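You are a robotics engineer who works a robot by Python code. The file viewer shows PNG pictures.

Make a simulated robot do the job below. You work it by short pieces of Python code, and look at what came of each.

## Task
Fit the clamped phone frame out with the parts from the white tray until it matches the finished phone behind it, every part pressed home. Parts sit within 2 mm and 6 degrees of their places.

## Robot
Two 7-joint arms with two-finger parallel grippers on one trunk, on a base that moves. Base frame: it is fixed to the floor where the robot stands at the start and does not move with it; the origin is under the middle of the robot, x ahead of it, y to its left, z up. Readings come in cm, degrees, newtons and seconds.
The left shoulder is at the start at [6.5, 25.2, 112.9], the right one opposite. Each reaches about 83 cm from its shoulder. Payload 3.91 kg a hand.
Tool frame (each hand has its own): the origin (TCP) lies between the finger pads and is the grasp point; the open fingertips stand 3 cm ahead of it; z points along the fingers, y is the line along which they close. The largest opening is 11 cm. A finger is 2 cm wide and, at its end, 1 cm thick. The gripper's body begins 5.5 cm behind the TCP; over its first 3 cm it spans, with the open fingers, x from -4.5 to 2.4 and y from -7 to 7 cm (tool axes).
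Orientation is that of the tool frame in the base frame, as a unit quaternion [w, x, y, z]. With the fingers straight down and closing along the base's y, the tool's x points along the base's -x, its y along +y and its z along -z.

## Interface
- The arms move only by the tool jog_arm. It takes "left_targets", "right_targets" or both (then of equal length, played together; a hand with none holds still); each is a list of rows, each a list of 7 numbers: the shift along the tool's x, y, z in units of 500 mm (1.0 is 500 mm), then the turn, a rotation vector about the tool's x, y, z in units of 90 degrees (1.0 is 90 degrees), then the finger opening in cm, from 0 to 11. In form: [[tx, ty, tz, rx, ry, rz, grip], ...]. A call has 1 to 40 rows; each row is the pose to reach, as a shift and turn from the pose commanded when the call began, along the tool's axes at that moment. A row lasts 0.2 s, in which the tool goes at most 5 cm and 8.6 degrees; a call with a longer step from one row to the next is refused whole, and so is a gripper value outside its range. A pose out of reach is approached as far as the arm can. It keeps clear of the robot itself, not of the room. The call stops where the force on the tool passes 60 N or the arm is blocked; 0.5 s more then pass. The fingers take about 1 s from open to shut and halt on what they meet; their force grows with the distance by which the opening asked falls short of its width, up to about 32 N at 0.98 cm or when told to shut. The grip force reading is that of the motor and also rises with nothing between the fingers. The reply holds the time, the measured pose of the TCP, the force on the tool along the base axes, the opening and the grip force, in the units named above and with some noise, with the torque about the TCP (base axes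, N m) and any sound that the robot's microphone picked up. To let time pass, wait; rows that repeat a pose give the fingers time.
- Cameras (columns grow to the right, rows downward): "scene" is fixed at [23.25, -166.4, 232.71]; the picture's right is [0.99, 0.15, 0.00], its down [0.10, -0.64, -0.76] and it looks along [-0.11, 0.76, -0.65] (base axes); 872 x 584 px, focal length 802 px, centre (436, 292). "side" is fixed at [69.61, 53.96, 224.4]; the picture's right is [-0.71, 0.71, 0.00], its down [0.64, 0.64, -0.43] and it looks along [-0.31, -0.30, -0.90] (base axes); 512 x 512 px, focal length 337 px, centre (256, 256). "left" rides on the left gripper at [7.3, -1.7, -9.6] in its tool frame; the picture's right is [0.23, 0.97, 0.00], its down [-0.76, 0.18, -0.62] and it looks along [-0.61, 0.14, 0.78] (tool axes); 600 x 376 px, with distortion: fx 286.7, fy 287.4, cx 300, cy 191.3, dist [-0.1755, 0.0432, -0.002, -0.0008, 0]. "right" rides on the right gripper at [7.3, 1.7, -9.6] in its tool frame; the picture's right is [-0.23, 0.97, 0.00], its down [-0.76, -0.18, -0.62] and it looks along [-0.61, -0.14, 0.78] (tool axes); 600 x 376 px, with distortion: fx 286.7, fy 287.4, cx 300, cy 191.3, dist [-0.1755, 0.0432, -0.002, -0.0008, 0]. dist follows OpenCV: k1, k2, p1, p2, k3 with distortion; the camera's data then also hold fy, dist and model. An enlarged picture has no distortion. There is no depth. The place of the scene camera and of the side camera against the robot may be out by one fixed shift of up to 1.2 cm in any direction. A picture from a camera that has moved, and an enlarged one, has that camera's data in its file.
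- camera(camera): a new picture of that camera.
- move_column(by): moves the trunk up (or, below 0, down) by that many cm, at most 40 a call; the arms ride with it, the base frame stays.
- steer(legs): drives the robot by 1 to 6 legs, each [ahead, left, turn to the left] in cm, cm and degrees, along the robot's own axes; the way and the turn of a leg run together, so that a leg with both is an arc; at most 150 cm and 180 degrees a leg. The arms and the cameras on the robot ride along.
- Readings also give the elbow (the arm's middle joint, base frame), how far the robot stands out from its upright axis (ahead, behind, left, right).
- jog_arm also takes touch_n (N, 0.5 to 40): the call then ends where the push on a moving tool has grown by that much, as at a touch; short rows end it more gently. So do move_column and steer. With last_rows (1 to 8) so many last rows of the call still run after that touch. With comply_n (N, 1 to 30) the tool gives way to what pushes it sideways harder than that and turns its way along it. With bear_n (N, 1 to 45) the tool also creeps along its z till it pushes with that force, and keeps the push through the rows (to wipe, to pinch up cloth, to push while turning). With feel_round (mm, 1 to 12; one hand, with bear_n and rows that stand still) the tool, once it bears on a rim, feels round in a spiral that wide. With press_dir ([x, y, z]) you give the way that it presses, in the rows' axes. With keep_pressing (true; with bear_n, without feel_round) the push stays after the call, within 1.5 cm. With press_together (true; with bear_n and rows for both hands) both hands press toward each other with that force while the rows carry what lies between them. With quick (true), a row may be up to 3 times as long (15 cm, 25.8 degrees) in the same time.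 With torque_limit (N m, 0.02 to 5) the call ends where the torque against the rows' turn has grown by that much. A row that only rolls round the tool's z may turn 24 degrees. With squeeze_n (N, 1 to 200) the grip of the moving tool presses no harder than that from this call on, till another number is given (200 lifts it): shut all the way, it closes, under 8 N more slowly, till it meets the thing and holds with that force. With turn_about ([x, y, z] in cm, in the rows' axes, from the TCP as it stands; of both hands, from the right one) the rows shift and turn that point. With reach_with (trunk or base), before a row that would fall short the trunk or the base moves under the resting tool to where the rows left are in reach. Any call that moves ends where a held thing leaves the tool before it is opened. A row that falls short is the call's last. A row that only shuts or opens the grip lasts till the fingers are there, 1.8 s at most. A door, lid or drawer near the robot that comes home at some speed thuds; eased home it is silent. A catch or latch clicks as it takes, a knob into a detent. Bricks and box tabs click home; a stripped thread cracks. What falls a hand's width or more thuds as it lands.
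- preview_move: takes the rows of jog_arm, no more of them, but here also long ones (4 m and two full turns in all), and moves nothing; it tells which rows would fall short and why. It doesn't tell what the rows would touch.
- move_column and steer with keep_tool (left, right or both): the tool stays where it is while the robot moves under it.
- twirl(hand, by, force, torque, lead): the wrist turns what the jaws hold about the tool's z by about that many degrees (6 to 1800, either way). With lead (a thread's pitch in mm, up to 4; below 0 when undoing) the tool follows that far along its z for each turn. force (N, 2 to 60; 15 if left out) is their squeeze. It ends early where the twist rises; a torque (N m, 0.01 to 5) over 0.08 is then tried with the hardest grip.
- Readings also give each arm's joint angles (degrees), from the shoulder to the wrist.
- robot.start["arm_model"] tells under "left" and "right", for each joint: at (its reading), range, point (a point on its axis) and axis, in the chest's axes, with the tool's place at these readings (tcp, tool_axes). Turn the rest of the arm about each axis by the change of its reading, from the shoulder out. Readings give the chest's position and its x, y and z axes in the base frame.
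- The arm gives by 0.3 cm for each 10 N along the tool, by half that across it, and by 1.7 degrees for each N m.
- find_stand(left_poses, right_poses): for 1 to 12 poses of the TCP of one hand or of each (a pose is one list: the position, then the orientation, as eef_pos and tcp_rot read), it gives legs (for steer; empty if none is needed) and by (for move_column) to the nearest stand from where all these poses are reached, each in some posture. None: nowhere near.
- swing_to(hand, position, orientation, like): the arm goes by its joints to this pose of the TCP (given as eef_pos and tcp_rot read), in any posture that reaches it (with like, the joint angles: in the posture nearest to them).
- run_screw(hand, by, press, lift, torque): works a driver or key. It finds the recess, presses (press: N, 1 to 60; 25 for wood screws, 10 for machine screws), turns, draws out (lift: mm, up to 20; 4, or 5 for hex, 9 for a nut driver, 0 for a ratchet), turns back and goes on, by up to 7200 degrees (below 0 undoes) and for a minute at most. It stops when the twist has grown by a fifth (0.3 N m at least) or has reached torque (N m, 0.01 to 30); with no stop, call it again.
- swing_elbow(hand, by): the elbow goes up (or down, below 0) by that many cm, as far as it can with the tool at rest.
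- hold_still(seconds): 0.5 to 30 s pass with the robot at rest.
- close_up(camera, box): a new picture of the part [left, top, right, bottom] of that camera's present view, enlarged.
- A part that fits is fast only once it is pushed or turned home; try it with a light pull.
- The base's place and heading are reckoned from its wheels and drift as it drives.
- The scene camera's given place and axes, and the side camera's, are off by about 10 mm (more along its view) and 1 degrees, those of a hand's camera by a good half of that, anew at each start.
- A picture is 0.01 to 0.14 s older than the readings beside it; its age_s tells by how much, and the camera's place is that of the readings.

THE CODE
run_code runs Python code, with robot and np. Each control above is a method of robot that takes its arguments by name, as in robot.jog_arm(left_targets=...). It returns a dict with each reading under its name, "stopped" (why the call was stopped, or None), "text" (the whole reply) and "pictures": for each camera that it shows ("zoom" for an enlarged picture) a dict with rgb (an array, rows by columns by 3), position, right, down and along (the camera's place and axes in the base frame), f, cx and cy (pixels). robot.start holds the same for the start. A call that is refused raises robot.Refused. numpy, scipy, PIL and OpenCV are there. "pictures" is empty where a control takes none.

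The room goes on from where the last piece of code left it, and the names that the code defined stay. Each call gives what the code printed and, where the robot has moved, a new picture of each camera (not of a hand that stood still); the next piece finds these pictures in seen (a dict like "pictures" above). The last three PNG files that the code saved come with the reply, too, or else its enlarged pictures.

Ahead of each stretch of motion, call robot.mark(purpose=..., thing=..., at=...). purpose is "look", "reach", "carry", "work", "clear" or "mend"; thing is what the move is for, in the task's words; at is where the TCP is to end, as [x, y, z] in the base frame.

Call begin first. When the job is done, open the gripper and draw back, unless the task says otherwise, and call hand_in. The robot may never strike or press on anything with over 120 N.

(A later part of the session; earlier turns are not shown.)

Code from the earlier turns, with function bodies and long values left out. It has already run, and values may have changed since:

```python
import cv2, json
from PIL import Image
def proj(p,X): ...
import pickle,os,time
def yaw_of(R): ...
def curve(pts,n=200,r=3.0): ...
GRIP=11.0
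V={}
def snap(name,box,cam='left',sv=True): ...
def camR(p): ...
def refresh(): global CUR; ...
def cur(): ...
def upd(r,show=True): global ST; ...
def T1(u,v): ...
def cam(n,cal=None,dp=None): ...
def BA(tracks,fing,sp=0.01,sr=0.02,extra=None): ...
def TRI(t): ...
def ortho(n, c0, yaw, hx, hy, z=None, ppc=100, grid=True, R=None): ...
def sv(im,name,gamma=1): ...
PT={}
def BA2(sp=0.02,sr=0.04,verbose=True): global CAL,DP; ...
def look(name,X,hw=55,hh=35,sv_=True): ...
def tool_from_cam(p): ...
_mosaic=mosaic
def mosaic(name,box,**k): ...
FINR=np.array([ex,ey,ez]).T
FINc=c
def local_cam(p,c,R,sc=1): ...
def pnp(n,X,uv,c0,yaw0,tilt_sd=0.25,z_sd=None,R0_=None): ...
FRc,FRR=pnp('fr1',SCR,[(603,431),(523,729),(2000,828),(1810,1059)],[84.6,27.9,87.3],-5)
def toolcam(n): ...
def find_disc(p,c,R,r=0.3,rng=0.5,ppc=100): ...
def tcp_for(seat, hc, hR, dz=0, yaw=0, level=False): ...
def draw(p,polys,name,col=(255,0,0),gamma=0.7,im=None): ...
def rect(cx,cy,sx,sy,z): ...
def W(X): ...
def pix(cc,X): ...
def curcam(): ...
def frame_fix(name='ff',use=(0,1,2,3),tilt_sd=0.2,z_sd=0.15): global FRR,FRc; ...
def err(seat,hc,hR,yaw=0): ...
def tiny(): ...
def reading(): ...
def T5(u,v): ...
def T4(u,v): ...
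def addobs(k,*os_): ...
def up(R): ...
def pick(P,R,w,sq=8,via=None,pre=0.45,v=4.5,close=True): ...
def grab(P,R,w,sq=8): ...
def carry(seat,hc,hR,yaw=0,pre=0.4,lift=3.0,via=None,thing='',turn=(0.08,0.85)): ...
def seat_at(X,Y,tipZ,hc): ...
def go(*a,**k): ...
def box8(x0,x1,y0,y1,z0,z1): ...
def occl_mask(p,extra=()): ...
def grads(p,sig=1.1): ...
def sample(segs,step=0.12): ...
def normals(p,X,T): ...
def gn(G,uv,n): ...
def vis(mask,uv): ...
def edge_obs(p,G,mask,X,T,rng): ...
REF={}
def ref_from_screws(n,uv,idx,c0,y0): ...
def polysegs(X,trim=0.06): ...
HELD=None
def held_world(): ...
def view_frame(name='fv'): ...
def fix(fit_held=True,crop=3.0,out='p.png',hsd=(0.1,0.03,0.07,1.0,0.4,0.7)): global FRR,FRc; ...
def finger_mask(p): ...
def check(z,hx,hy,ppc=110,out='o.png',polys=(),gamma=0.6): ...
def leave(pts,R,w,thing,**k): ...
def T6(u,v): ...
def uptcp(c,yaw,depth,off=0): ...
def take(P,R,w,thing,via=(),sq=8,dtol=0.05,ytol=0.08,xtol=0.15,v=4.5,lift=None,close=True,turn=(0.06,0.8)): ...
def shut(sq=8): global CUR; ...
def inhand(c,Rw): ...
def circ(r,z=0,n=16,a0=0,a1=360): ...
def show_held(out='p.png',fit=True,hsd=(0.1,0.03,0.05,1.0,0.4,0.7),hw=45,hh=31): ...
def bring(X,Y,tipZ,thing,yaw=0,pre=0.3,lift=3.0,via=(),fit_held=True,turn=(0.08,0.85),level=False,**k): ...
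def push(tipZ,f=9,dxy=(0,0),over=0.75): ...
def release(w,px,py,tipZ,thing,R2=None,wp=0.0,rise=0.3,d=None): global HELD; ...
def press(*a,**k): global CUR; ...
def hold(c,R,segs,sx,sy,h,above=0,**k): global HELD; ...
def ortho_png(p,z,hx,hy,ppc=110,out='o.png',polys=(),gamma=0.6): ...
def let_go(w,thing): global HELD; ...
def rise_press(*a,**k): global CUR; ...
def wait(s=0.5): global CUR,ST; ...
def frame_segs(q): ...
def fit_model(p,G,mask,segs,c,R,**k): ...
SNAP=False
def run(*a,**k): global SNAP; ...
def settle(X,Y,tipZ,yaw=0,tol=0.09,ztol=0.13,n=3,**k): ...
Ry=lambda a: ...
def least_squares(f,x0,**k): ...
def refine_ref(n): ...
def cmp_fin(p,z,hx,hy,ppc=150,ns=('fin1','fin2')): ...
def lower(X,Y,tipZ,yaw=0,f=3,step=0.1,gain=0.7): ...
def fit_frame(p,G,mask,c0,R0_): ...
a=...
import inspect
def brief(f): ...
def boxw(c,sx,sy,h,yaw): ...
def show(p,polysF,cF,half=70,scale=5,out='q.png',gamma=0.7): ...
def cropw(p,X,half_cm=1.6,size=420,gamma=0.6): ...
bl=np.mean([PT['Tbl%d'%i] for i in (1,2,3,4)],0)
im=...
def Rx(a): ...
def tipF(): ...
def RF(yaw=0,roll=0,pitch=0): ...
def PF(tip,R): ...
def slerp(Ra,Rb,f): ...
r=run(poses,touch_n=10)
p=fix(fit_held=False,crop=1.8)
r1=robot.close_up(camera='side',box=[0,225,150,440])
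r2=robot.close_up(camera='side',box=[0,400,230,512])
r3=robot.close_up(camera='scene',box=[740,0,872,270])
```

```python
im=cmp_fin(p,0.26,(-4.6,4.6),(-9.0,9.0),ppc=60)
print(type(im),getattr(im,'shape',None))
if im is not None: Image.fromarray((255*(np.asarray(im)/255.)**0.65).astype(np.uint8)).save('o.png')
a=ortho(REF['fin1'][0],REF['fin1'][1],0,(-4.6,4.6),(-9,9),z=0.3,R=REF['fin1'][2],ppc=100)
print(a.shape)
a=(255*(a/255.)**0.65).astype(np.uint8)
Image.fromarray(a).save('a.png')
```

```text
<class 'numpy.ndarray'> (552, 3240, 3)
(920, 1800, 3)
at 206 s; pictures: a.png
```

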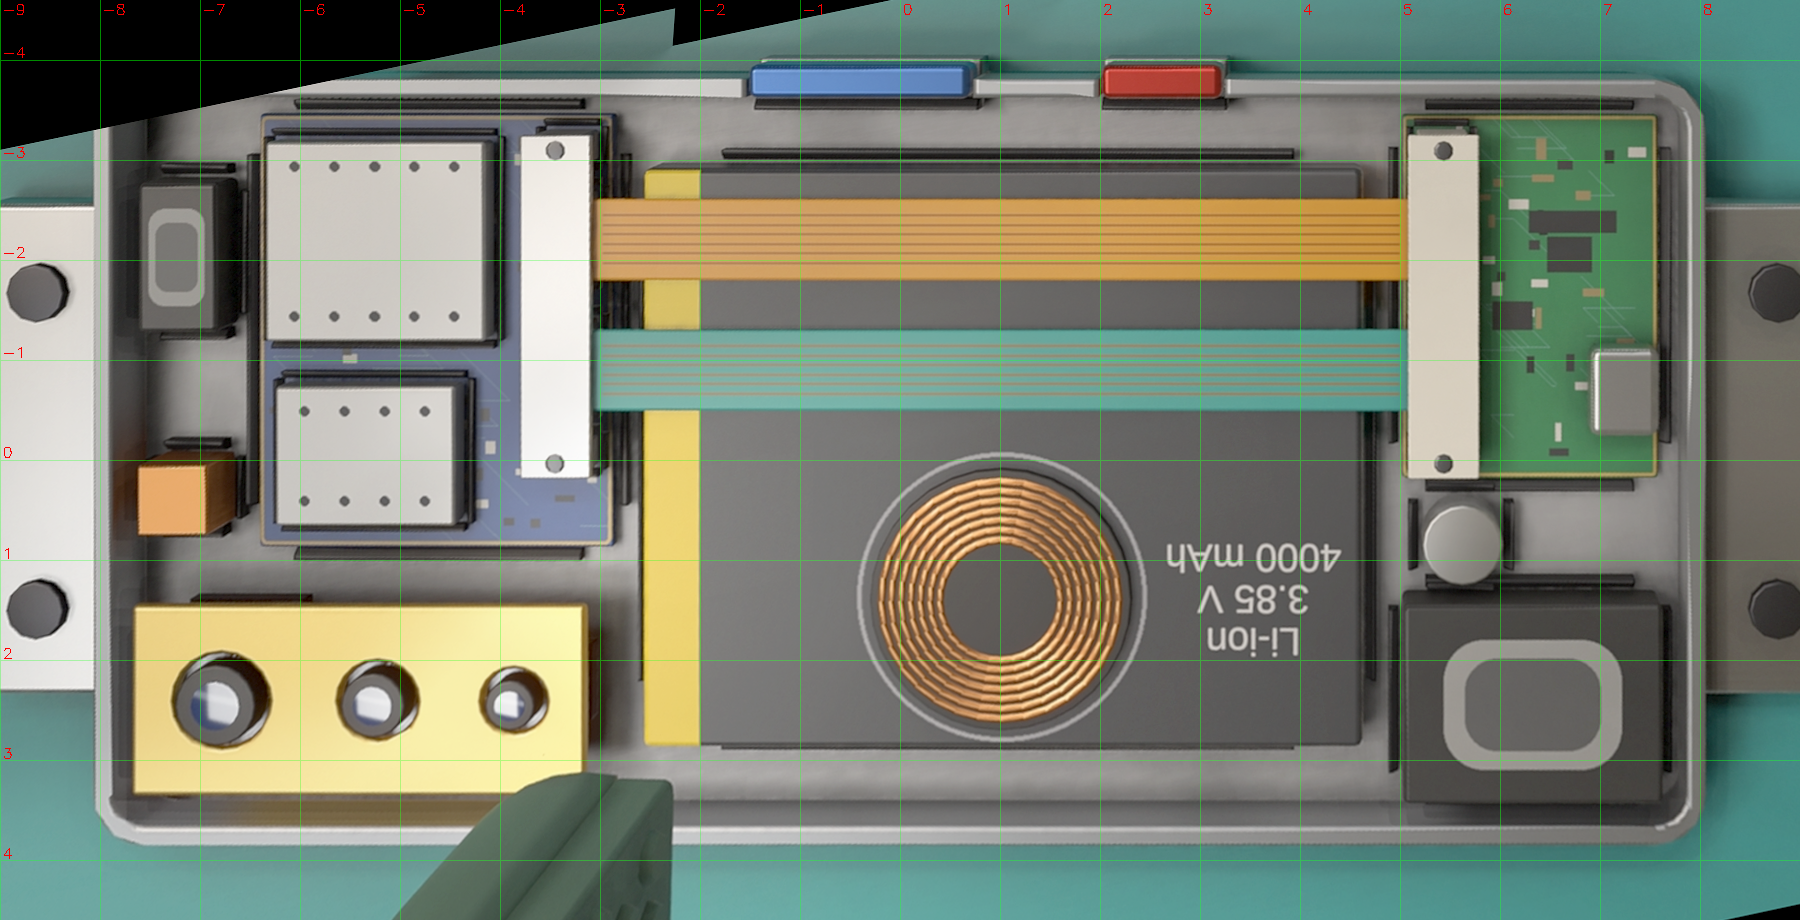

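```python
print(r1['text']);print('-----');print(r['text']);print(r.keys())
p=fix(fit_held=False,crop=1.8);os.remove('p.png')
t_,b_=boxw([-3.775,2.63,0.39],0.3,1.2,0.5,0)
show(p,[t_],[-3.8,2.1,0.3],half=70,scale=5,out='q.png',gamma=0.5)
pA=p
```

```text
2.38 times; it has an f, cx and cy of its own
-----
t: 205.9
left_eef_pos: [81.39, 30.97, 90.95]
left_tcp_rot: [0.005, 0.045, 0.995, 0.086]
left_wrist_force: [-0.3, 0.7, 2.2]
left_moment: [-0.01, 0.02, -0.01]
left_width: 0.0
left_grip_force: 22.4
left_joint angles: [73.6, 92.9, -53.1, 94.9, 82.6, -87.2, 28.2]
left_elbow: [53.71, 41.77, 113.23]
right_eef_pos: [40.1, -42.63, 107.52]
right_tcp_rot: [0.001, 0.259, 0.966, 0.0]
right_wrist_force: [0.2, -0.5, 0.3]
right_moment: [-0.01, -0.01, 0.0]
right_width: 11.01
right_grip_force: 0.1
right_joint angles: [129.9, 51.2, -77.1, 124.2, -70.7, 103.8, -103.8]
right_elbow: [17.68, -62.07, 118.35]
left joints allow a turn about the tool's z of: [200.0, -140.0]
trunk travel left (down, up): [-39.0, 12.4]
robot x, y, heading: [16.75, -4.86, -29.9]
stands out: [43.4, 29.5, 68.3, 56.3]
chest position: [21.26, -7.26, 113.44]
chest axes: [[0.767, -0.4424, -0.4648], [0.4998, 0.8662, 0.0003], [0.4024, -0.2325, 0.8854]]
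stops so far: 1
stopped in row 12 (left hand): the force on the tool changed by as much as was asked; the commanded pose now lies on the row's line, as far along as the tool got
dict_keys(['stopped', 'text', 't', 'left_eef_pos', 'left_tcp_rot', 'left_wrist_force', 'left_moment', 'left_width', 'left_grip_force', 'left_joint angles', 'left_elbow', 'right_eef_pos', 'right_tcp_rot', 'right_wrist_force', 'right_moment', 'right_width', 'right_grip_force', 'right_joint angles', 'right_elbow', "left joints allow a turn about the tool's z of", 'trunk travel left (down, up)', 'robot x, y, heading', 'stands out', 'chest position', 'chest axes', 'stops so far', 'stopped in row 12 (left hand)', 'pictures'])
frame(2 screws, d [ 0.15 -0.09]) shift [ 0.02  0.06 -0.01  0.08  0.11 -0.33] sd [0.003, 0.008, 0.005, 0.062] n 258/800 med 0.9px
at 206 s; pictures: q.png
```

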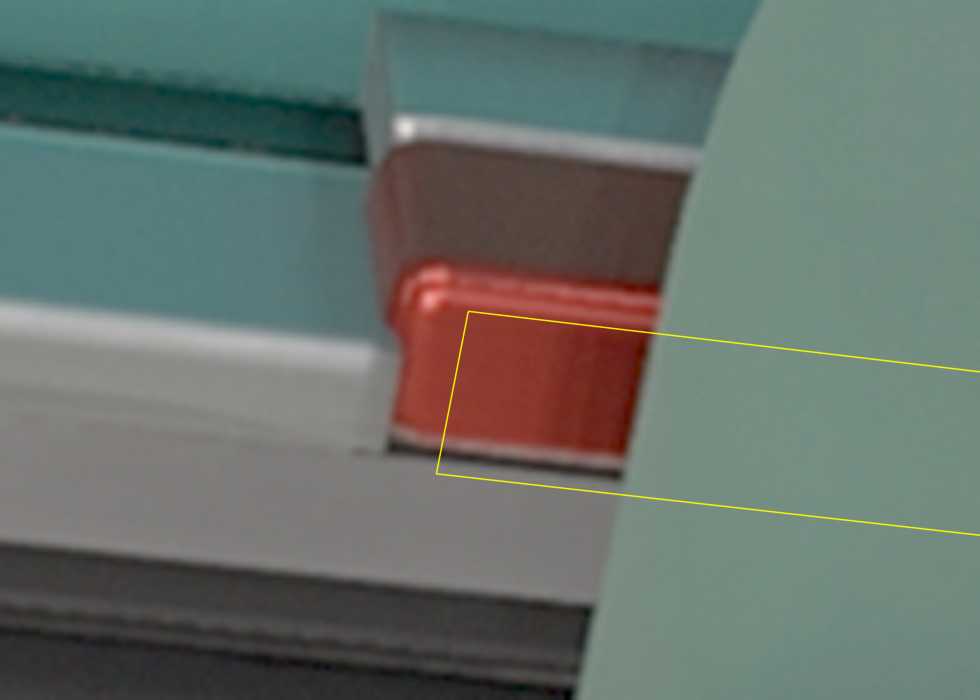

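```python
q=np.array([PT['Tbl%d'%i] for i in (1,2,3,4)]);print(q)
u_,s_,vt_=np.linalg.svd(q[:,:2]-q[:,:2].mean(0));ax=vt_[0]*np.sign(vt_[0][1]);ybl=np.degrees(np.arctan2(-ax[0],ax[1]));print(ybl)
c=bl.copy()
Pq,Rq_=uptcp(c,-102.7,0.16,0);print(Pq)
take(Pq,Rq_,1.3,'blue button',lift=3.2,via=[c+[2,6,6.5]],dtol=0.06,ytol=0.07,xtol=0.12,close=False)
p=look('h',c,55,35,False) if False else None
```

```text
[[ 66.86 -25.9   86.66]
 [ 67.32 -23.75  86.67]
 [ 67.56 -23.87  86.66]
 [ 67.11 -25.94  86.66]]
-12.128872433438723
[ 67.21 -24.86  89.5 ]
t 210.6 at [ 67.22 -24.81  89.53] err [ 0.01  0.05 -0.08] rot [0.15 0.04 0.12] F [0.6, 0.2, -0.1] w 1.29 gf 0.1 ['stops so far: 1']
  grasp offset [-0.05  0.    0.02]
at 211 s; pictures: scene, left, side
```

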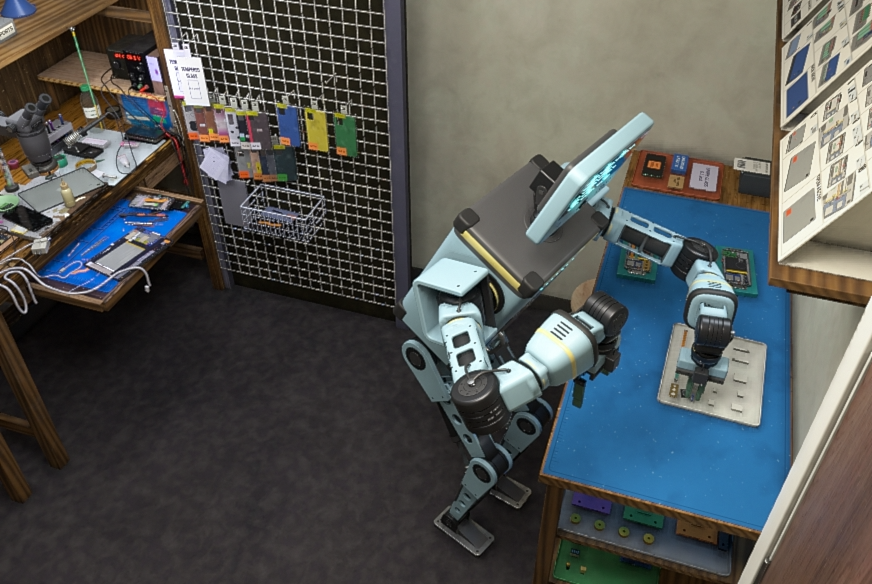

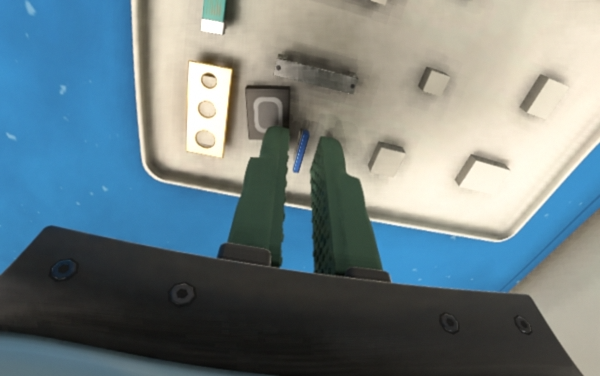

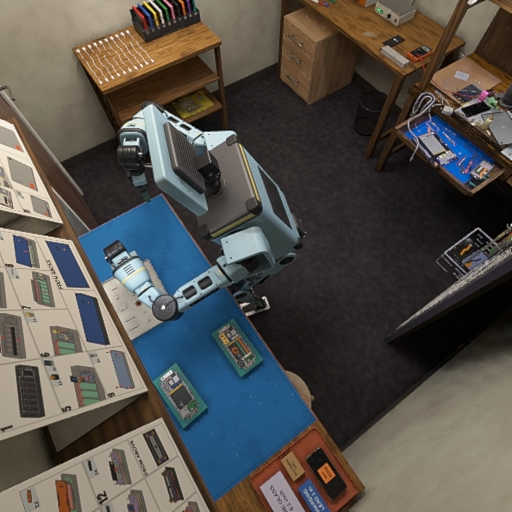

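```python
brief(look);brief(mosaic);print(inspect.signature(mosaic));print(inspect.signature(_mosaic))
p=look('tr8',bl+[-1.5,2,0],115,75,False)
if p is None: p=V['tr8']
print(p['rgb'].shape)
def showW(p,polys,cW,half=70,scale=5,out='q.png',gamma=0.7,asp=1.4):
    uv=np.array(proj(p,np.array(cW,float))).ravel()[:2]
    rgb=p['rgb'];H,Wd=rgb.shape[:2]
    x0=int(max(0,uv[0]-half*asp));y0=int(max(0,uv[1]-half));x1=int(min(Wd,uv[0]+half*asp));y1=int(min(H,uv[1]+half))
    im=(255*(rgb[y0:y1,x0:x1]/255.)**gamma).astype(np.uint8)
    im=cv2.resize(im,None,fx=scale,fy=scale,interpolation=cv2.INTER_CUBIC)
    for pl in polys:
        q=np.array([np.array(proj(p,np.array(x,float))).ravel()[:2] for x in pl])
        q=((q-[x0,y0])+0.5)*scale-0.5
        cv2.polylines(im,[(q*16).astype(np.int32)],True,(255,0,255),1,cv2.LINE_AA,4)
    Image.fromarray(im).save(out)
t_,b_=boxw(bl,0.3,2.2,0.5,-12.7)
showW(p,[t_,b_],bl,half=220,scale=2)
Image.fromarray(p['rgb']).save('a.png')
```

```text
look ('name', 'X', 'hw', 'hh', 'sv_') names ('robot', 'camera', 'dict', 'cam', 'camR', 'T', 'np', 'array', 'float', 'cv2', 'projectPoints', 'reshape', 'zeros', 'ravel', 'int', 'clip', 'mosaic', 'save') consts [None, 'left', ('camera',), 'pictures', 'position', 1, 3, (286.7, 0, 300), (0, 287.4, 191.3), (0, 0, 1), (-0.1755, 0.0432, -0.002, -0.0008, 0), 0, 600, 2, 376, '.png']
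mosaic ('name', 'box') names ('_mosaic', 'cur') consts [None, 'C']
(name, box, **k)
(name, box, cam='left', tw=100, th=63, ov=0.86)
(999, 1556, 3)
at 211 s; pictures: q.png, a.png
```

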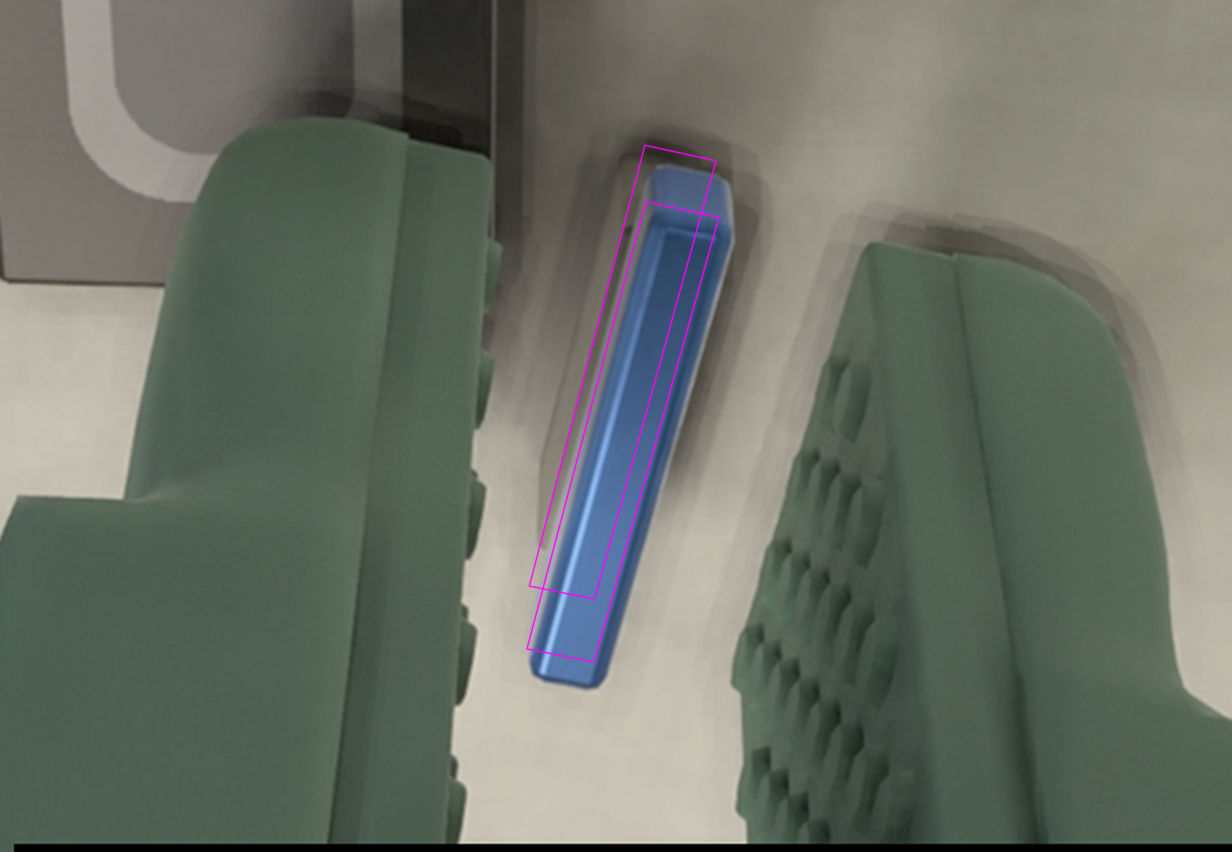

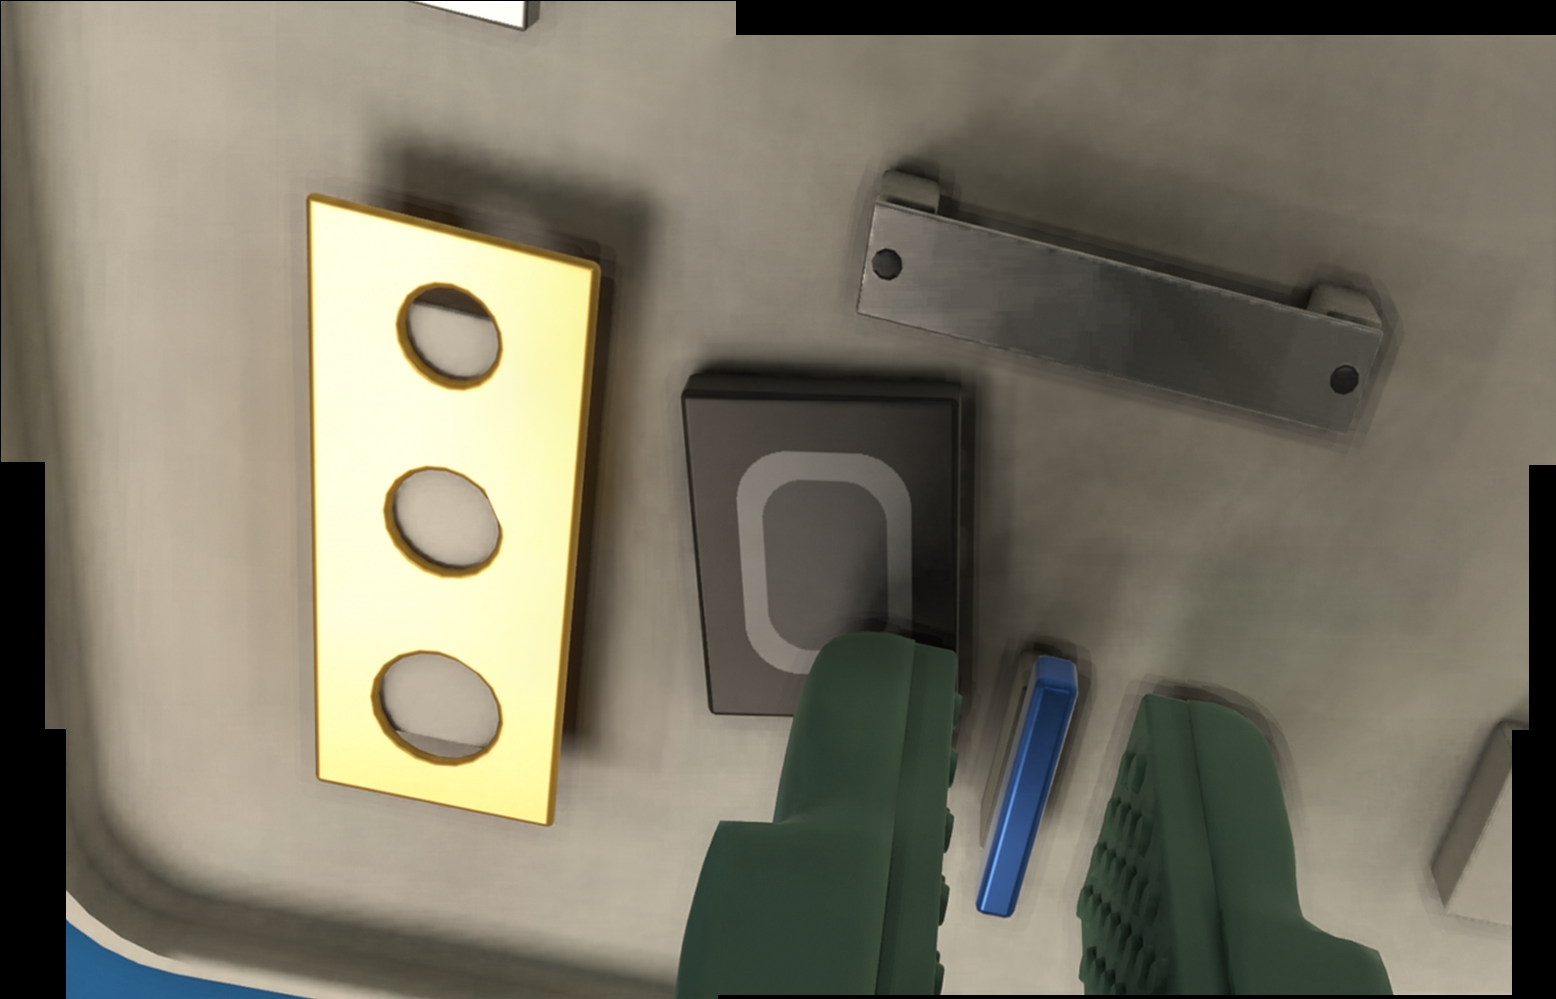

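```python
r=shut(12)
p=look('h',bl,55,40,False)
if p is None: p=V['h']
P,R=cur()
c_in,R_in=inhand(bl,None);print(c_in)
c_in[1]=0;c_in[0]+=0.0
Ru=up(R)
t_,b_=boxw(P+Ru@c_in,2.2,0.3,0.5,yaw_of(R))
showW(p,[t_,b_],bl,half=200,scale=2)
print(Ru)
```

```text
t 211.4 at [ 67.19 -24.74  89.54] err [-0.03  0.07  0.01] rot [-0.07 -0.05 -0.35] F [-0.3, -0.5, -0.6] w 0.23 gf 31.7 ['stops so far: 1']
[ 0.09  0.   -2.87]
[[-0.22  0.98  0.  ]
 [-0.98 -0.22 -0.  ]
 [-0.   -0.    1.  ]]
at 211 s; pictures: scene, left, side, q.png
```

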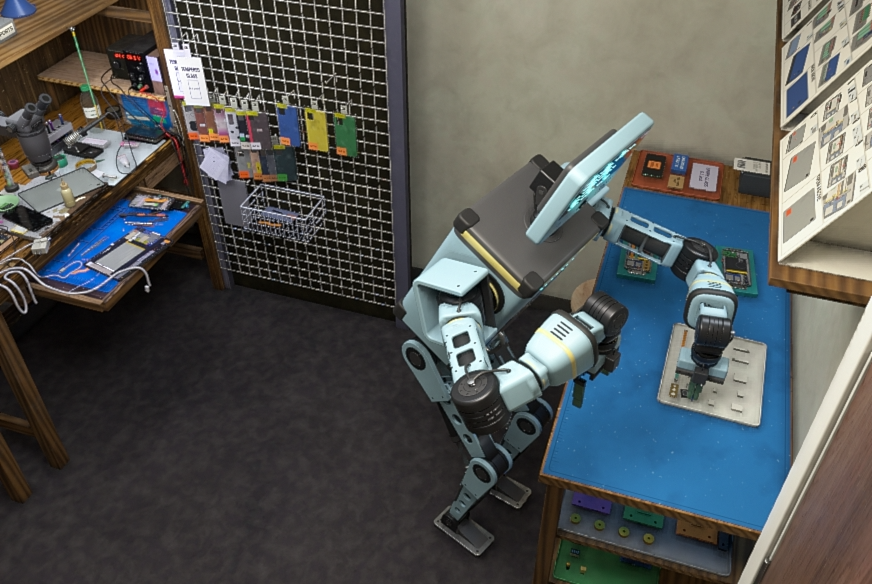

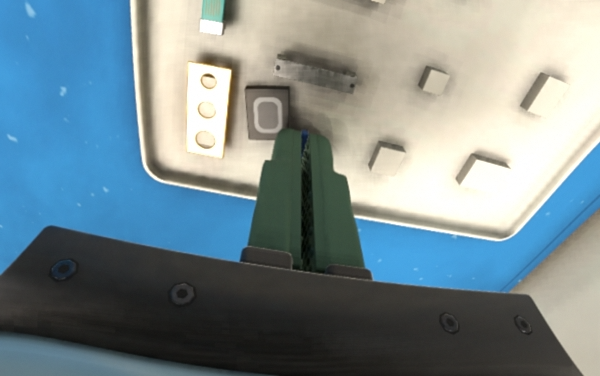

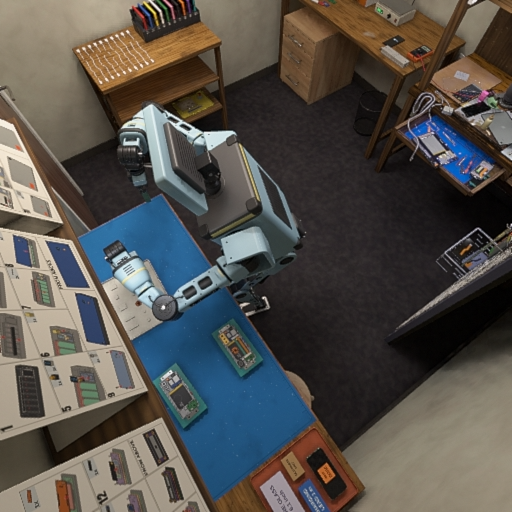

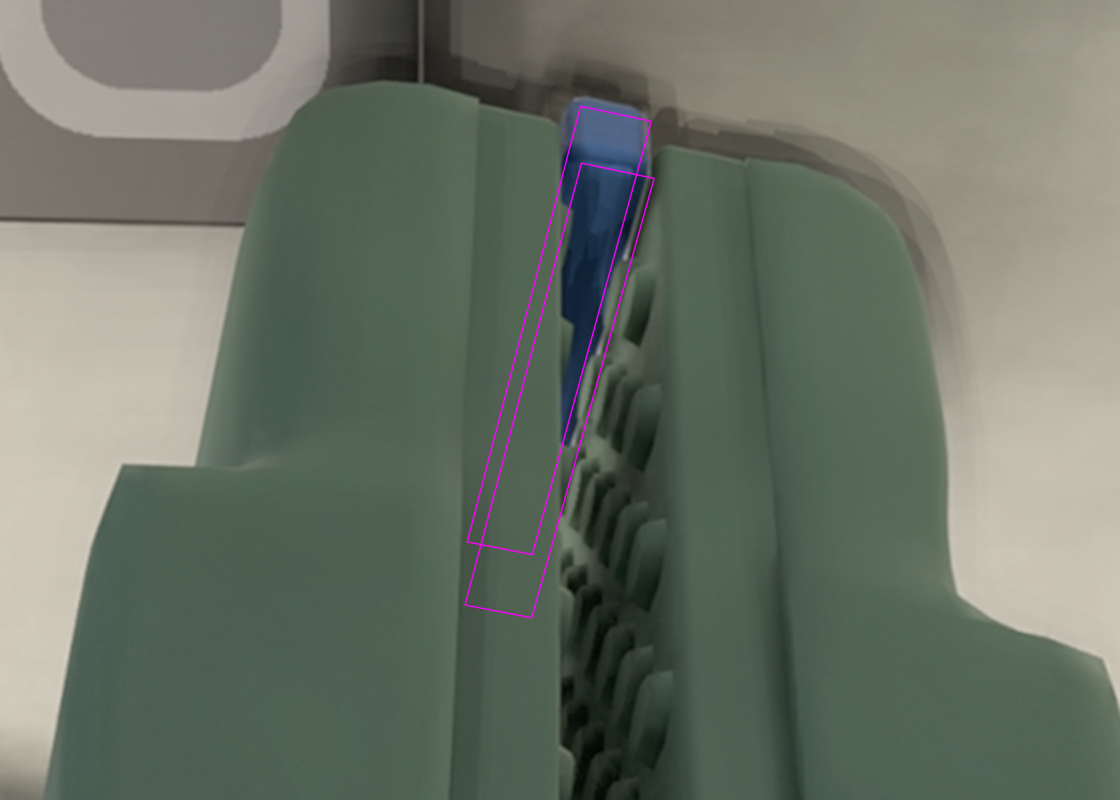

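```python
hold(np.array([0.06,0,-2.87]),np.eye(3),polysegs(rect(0,0,2.16,0.28,0)),2.2,0.3,0.5,0,ytol=1.5,sd=(0.05,0.02,0.05,0.5,0.4,0.7))
bring(-3.785,-0.39,0.55,'blue button',yaw=-90,pre=0.3,fit_held=False,crop=2.4)
p=fix(fit_held=False,crop=2.2);os.remove('p.png')
P,R=cur();cF=FRR.T@(P+up(R)@HELD['c']-FRc);print(cF)
t_,b_=boxw(cF,0.3,2.2,0.5,0)
led2=[(-3.98,-1.53,-0.11),(-3.6,-1.53,-0.11),(-3.6,0.75,-0.11),(-3.98,0.75,-0.11)]
t2,b2=boxw([-3.775,2.63,0.39],0.3,1.2,0.5,0)
show(p,[t_,b_,led2,t2],[-3.8,1.2,0.3],half=260,scale=2,gamma=0.6)
```

```text
t 215.1 at [81.2  27.86 90.98] err [-0.05  0.11 -0.17] rot [-0.05  0.23 -0.03] F [0.2, -0.4, -0.2] w 0.28 gf 14.0 ['stops so far: 1']
frame(0 screws, d [0. 0.]) shift [ 0.02  0.04  0.01 -0.02 -0.01 -0.01] sd [0.006, 0.004, 0.017, 0.069] n 298/800 med 0.3px
part-seat (frame axes) [0.08 0.04 0.09] yaw 0.07 tip Z 0.64
frame(0 screws, d [0. 0.]) shift [ 0.02  0.04  0.01 -0.02 -0.01 -0.01] sd [0.006, 0.004, 0.017, 0.069] n 298/800 med 0.3px
[-3.7  -0.35  0.77]
at 215 s; pictures: scene, left, side, q.png
```

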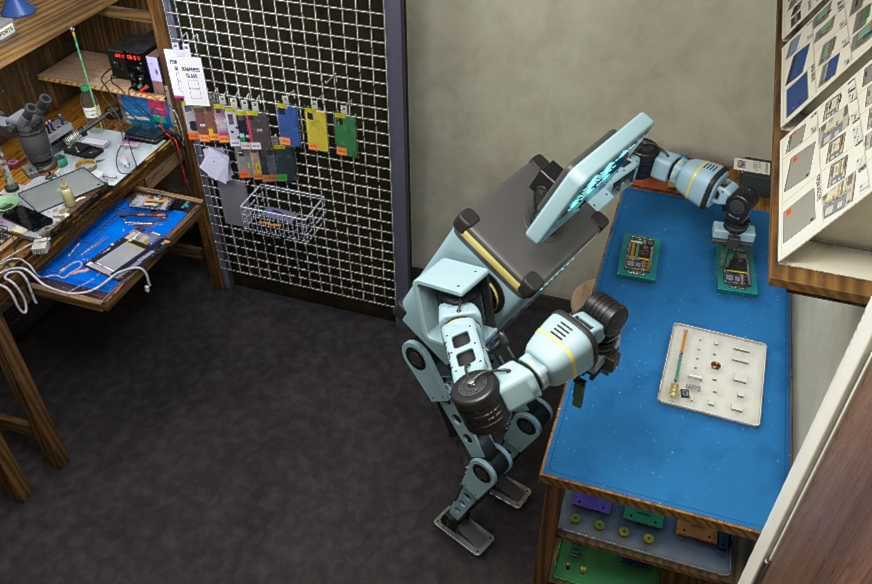

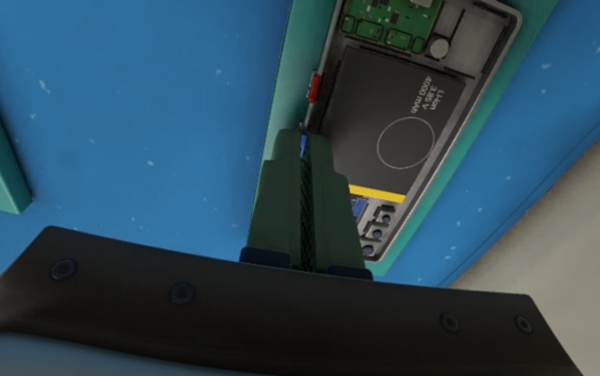

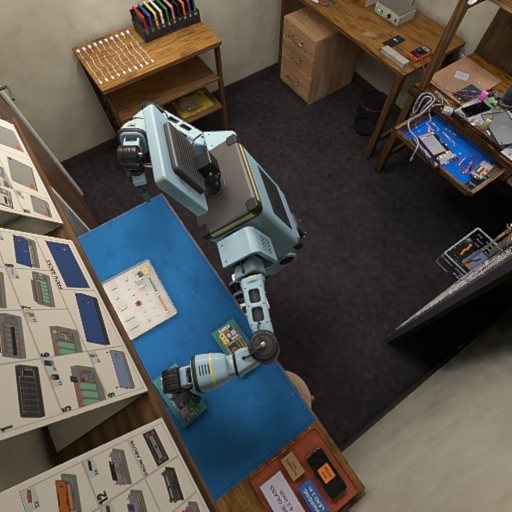

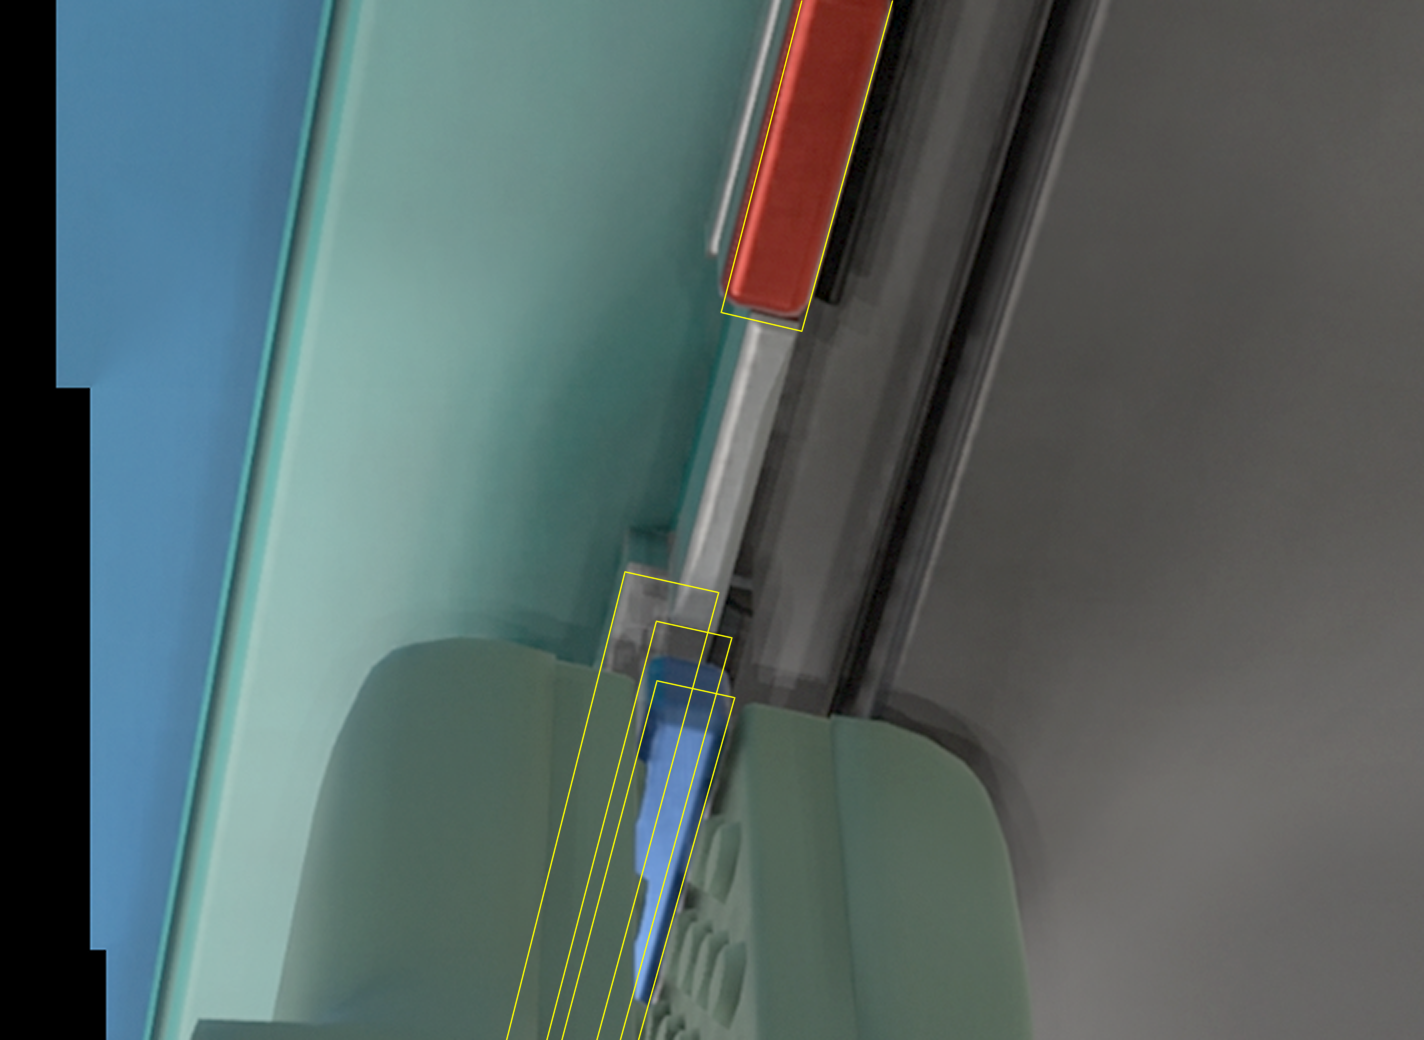

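```python
HELD['c']=np.array([0.19,0.0,-2.87]);HELD['c0']=HELD['c'].copy()
def heldF():
    P,R=cur();return FRR.T@(P+up(R)@HELD['c']-FRc)
def nudge(tg,gain=0.9,f=3,n=2):
    P,R=cur();d=FRR@(np.array(tg,float)-heldF())*np.array([gain,gain,1])
    return run([(P+d*np.array([1,1,(i+1)/n]),R,GRIP) for i in range(n)],touch_n=f)
print(heldF())
nudge([-3.785,-0.39,0.74])
p=fix(fit_held=False,crop=2.2);os.remove('p.png')
cF=heldF();print(cF)
t_,b_=boxw(cF,0.3,2.2,0.5,0)
show(p,[t_,b_,led2],[-3.8,0.6,0.3],half=110,scale=4,gamma=0.6)
```

```text
[-3.7  -0.48  0.77]
t 215.7 at [81.22 27.84 90.91] err [ 0.08 -0.11 -0.05] rot [-0.01  0.   -0.07] F [-0.7, 0.4, -0.5] w 0.28 gf 14.3 ['stops so far: 1']
frame(0 screws, d [0. 0.]) shift [ 0.07 -0.02  0.03 -0.07  0.01 -0.03] sd [0.006, 0.004, 0.016, 0.066] n 314/800 med 0.3px
[-3.74 -0.45  0.67]
at 216 s; pictures: scene, side, q.png
```

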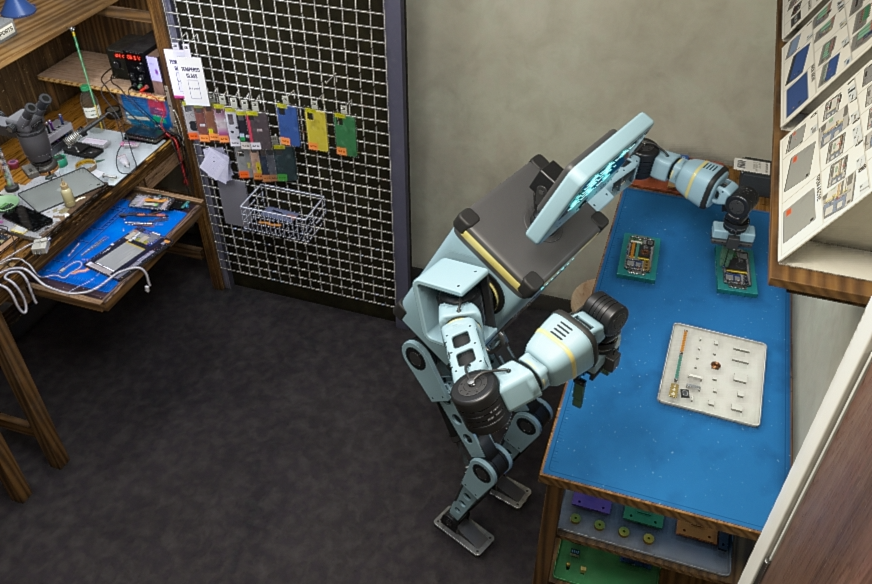

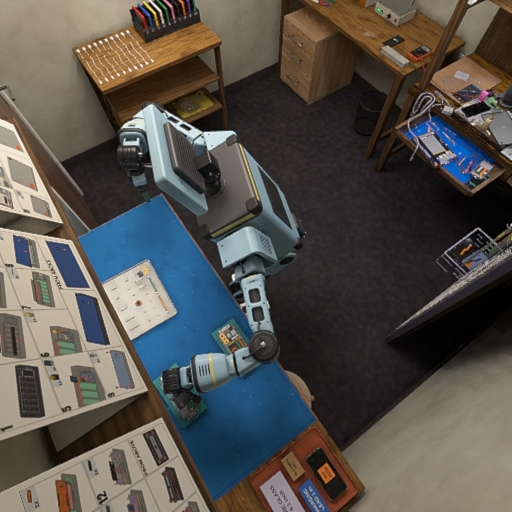

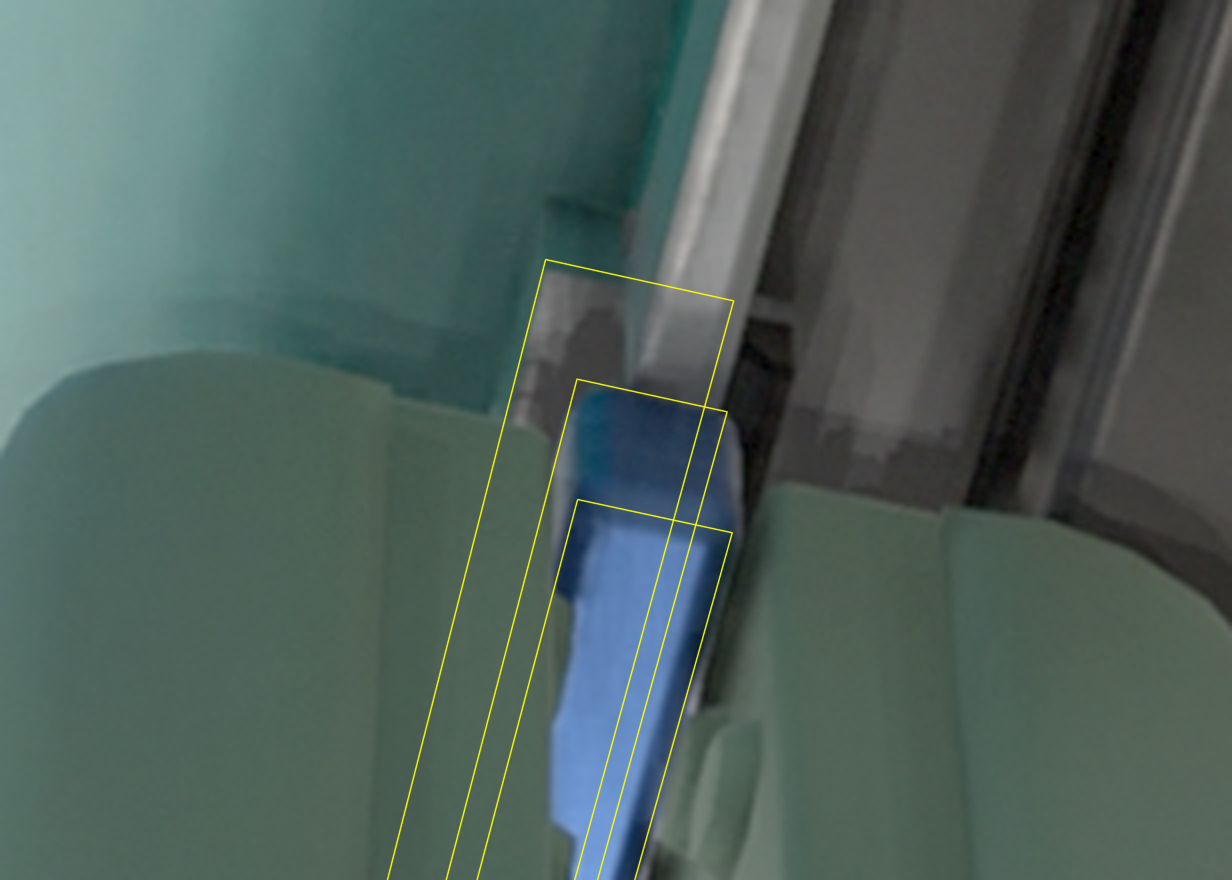

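```python
r=nudge([-3.80,-0.38,0.36],gain=1.0,f=3,n=3)
p=fix(fit_held=False,crop=2.2);os.remove('p.png')
cF=heldF();print(cF,SNAP,tipF())
t_,b_=boxw(cF,0.3,2.2,0.5,0)
show(p,[t_,b_,led2],[-3.8,0.6,0.3],half=110,scale=4,gamma=0.6)
```

```text
t 217.1 at [81.08 27.93 90.75] err [-0.09  0.02  0.16] rot [0.04 0.14 0.07] F [-0.3, 0.9, -0.2] w 0.28 gf 14.5 ['stops so far: 1', 'stopped in row 3 (left hand): the force on the tool changed ']
frame(0 screws, d [0. 0.]) shift [ 0.03 -0.01 -0.01 -0.06 -0.01  0.01] sd [0.007, 0.004, 0.017, 0.067] n 296/800 med 0.3px
[-3.85 -0.37  0.56] False [-3.85 -0.18  0.43]
at 217 s; pictures: scene, side, q.png
```

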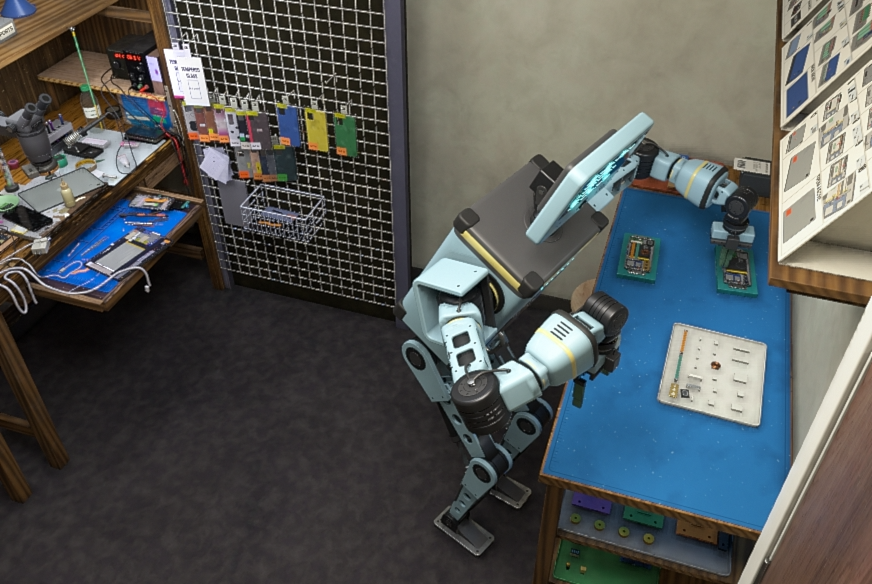

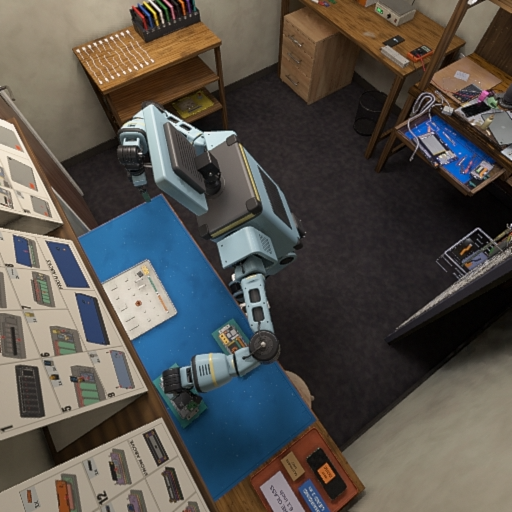

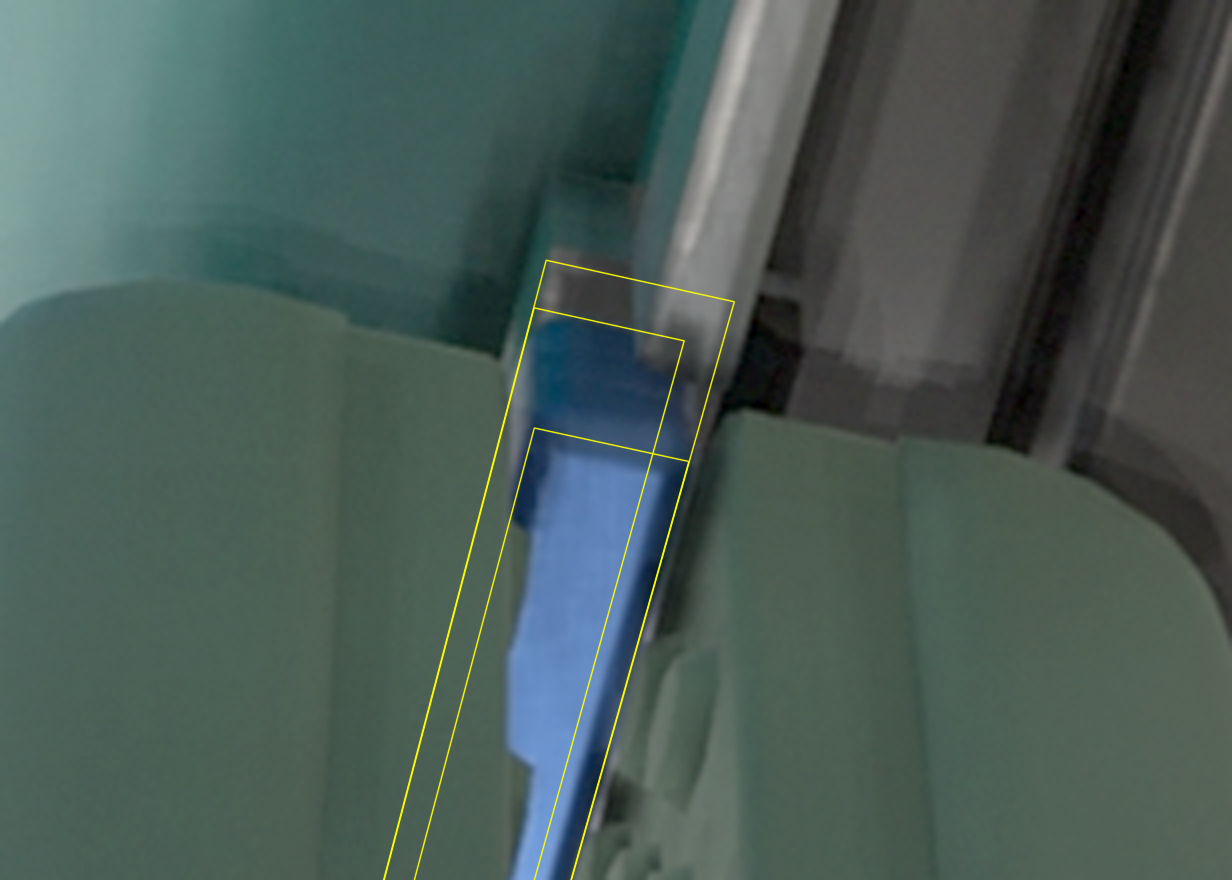

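```python
P,R=cur()
d=FRR@np.array([0.10,-0.04,0])
r=run([(P+d,R,GRIP),(P+d+[0,0,-0.1],R,GRIP),(P+d+[0,0,-0.22],R,GRIP)],touch_n=3)
p=fix(fit_held=False,crop=2.2);os.remove('p.png')
cF=heldF();print(cF,SNAP,tipF())
t_,b_=boxw(cF,0.3,2.2,0.5,0)
show(p,[t_,b_,led2],[-3.8,0.6,0.3],half=110,scale=4,gamma=0.6)
```

```text
t 218.1 at [81.11 27.89 90.6 ] err [-0.06  0.    0.07] rot [ 0.02 -0.14 -0.03] F [0.2, -0.2, 1.5] w 0.28 gf 14.0 ['stops so far: 1']
frame(0 screws, d [0. 0.]) shift [-0.03 -0.05 -0.03 -0.08  0.02  0.01] sd [0.006, 0.004, 0.017, 0.069] n 285/800 med 0.3px
[-3.75 -0.37  0.43] False [-3.75 -0.18  0.3 ]
at 218 s; pictures: scene, side, q.png
```

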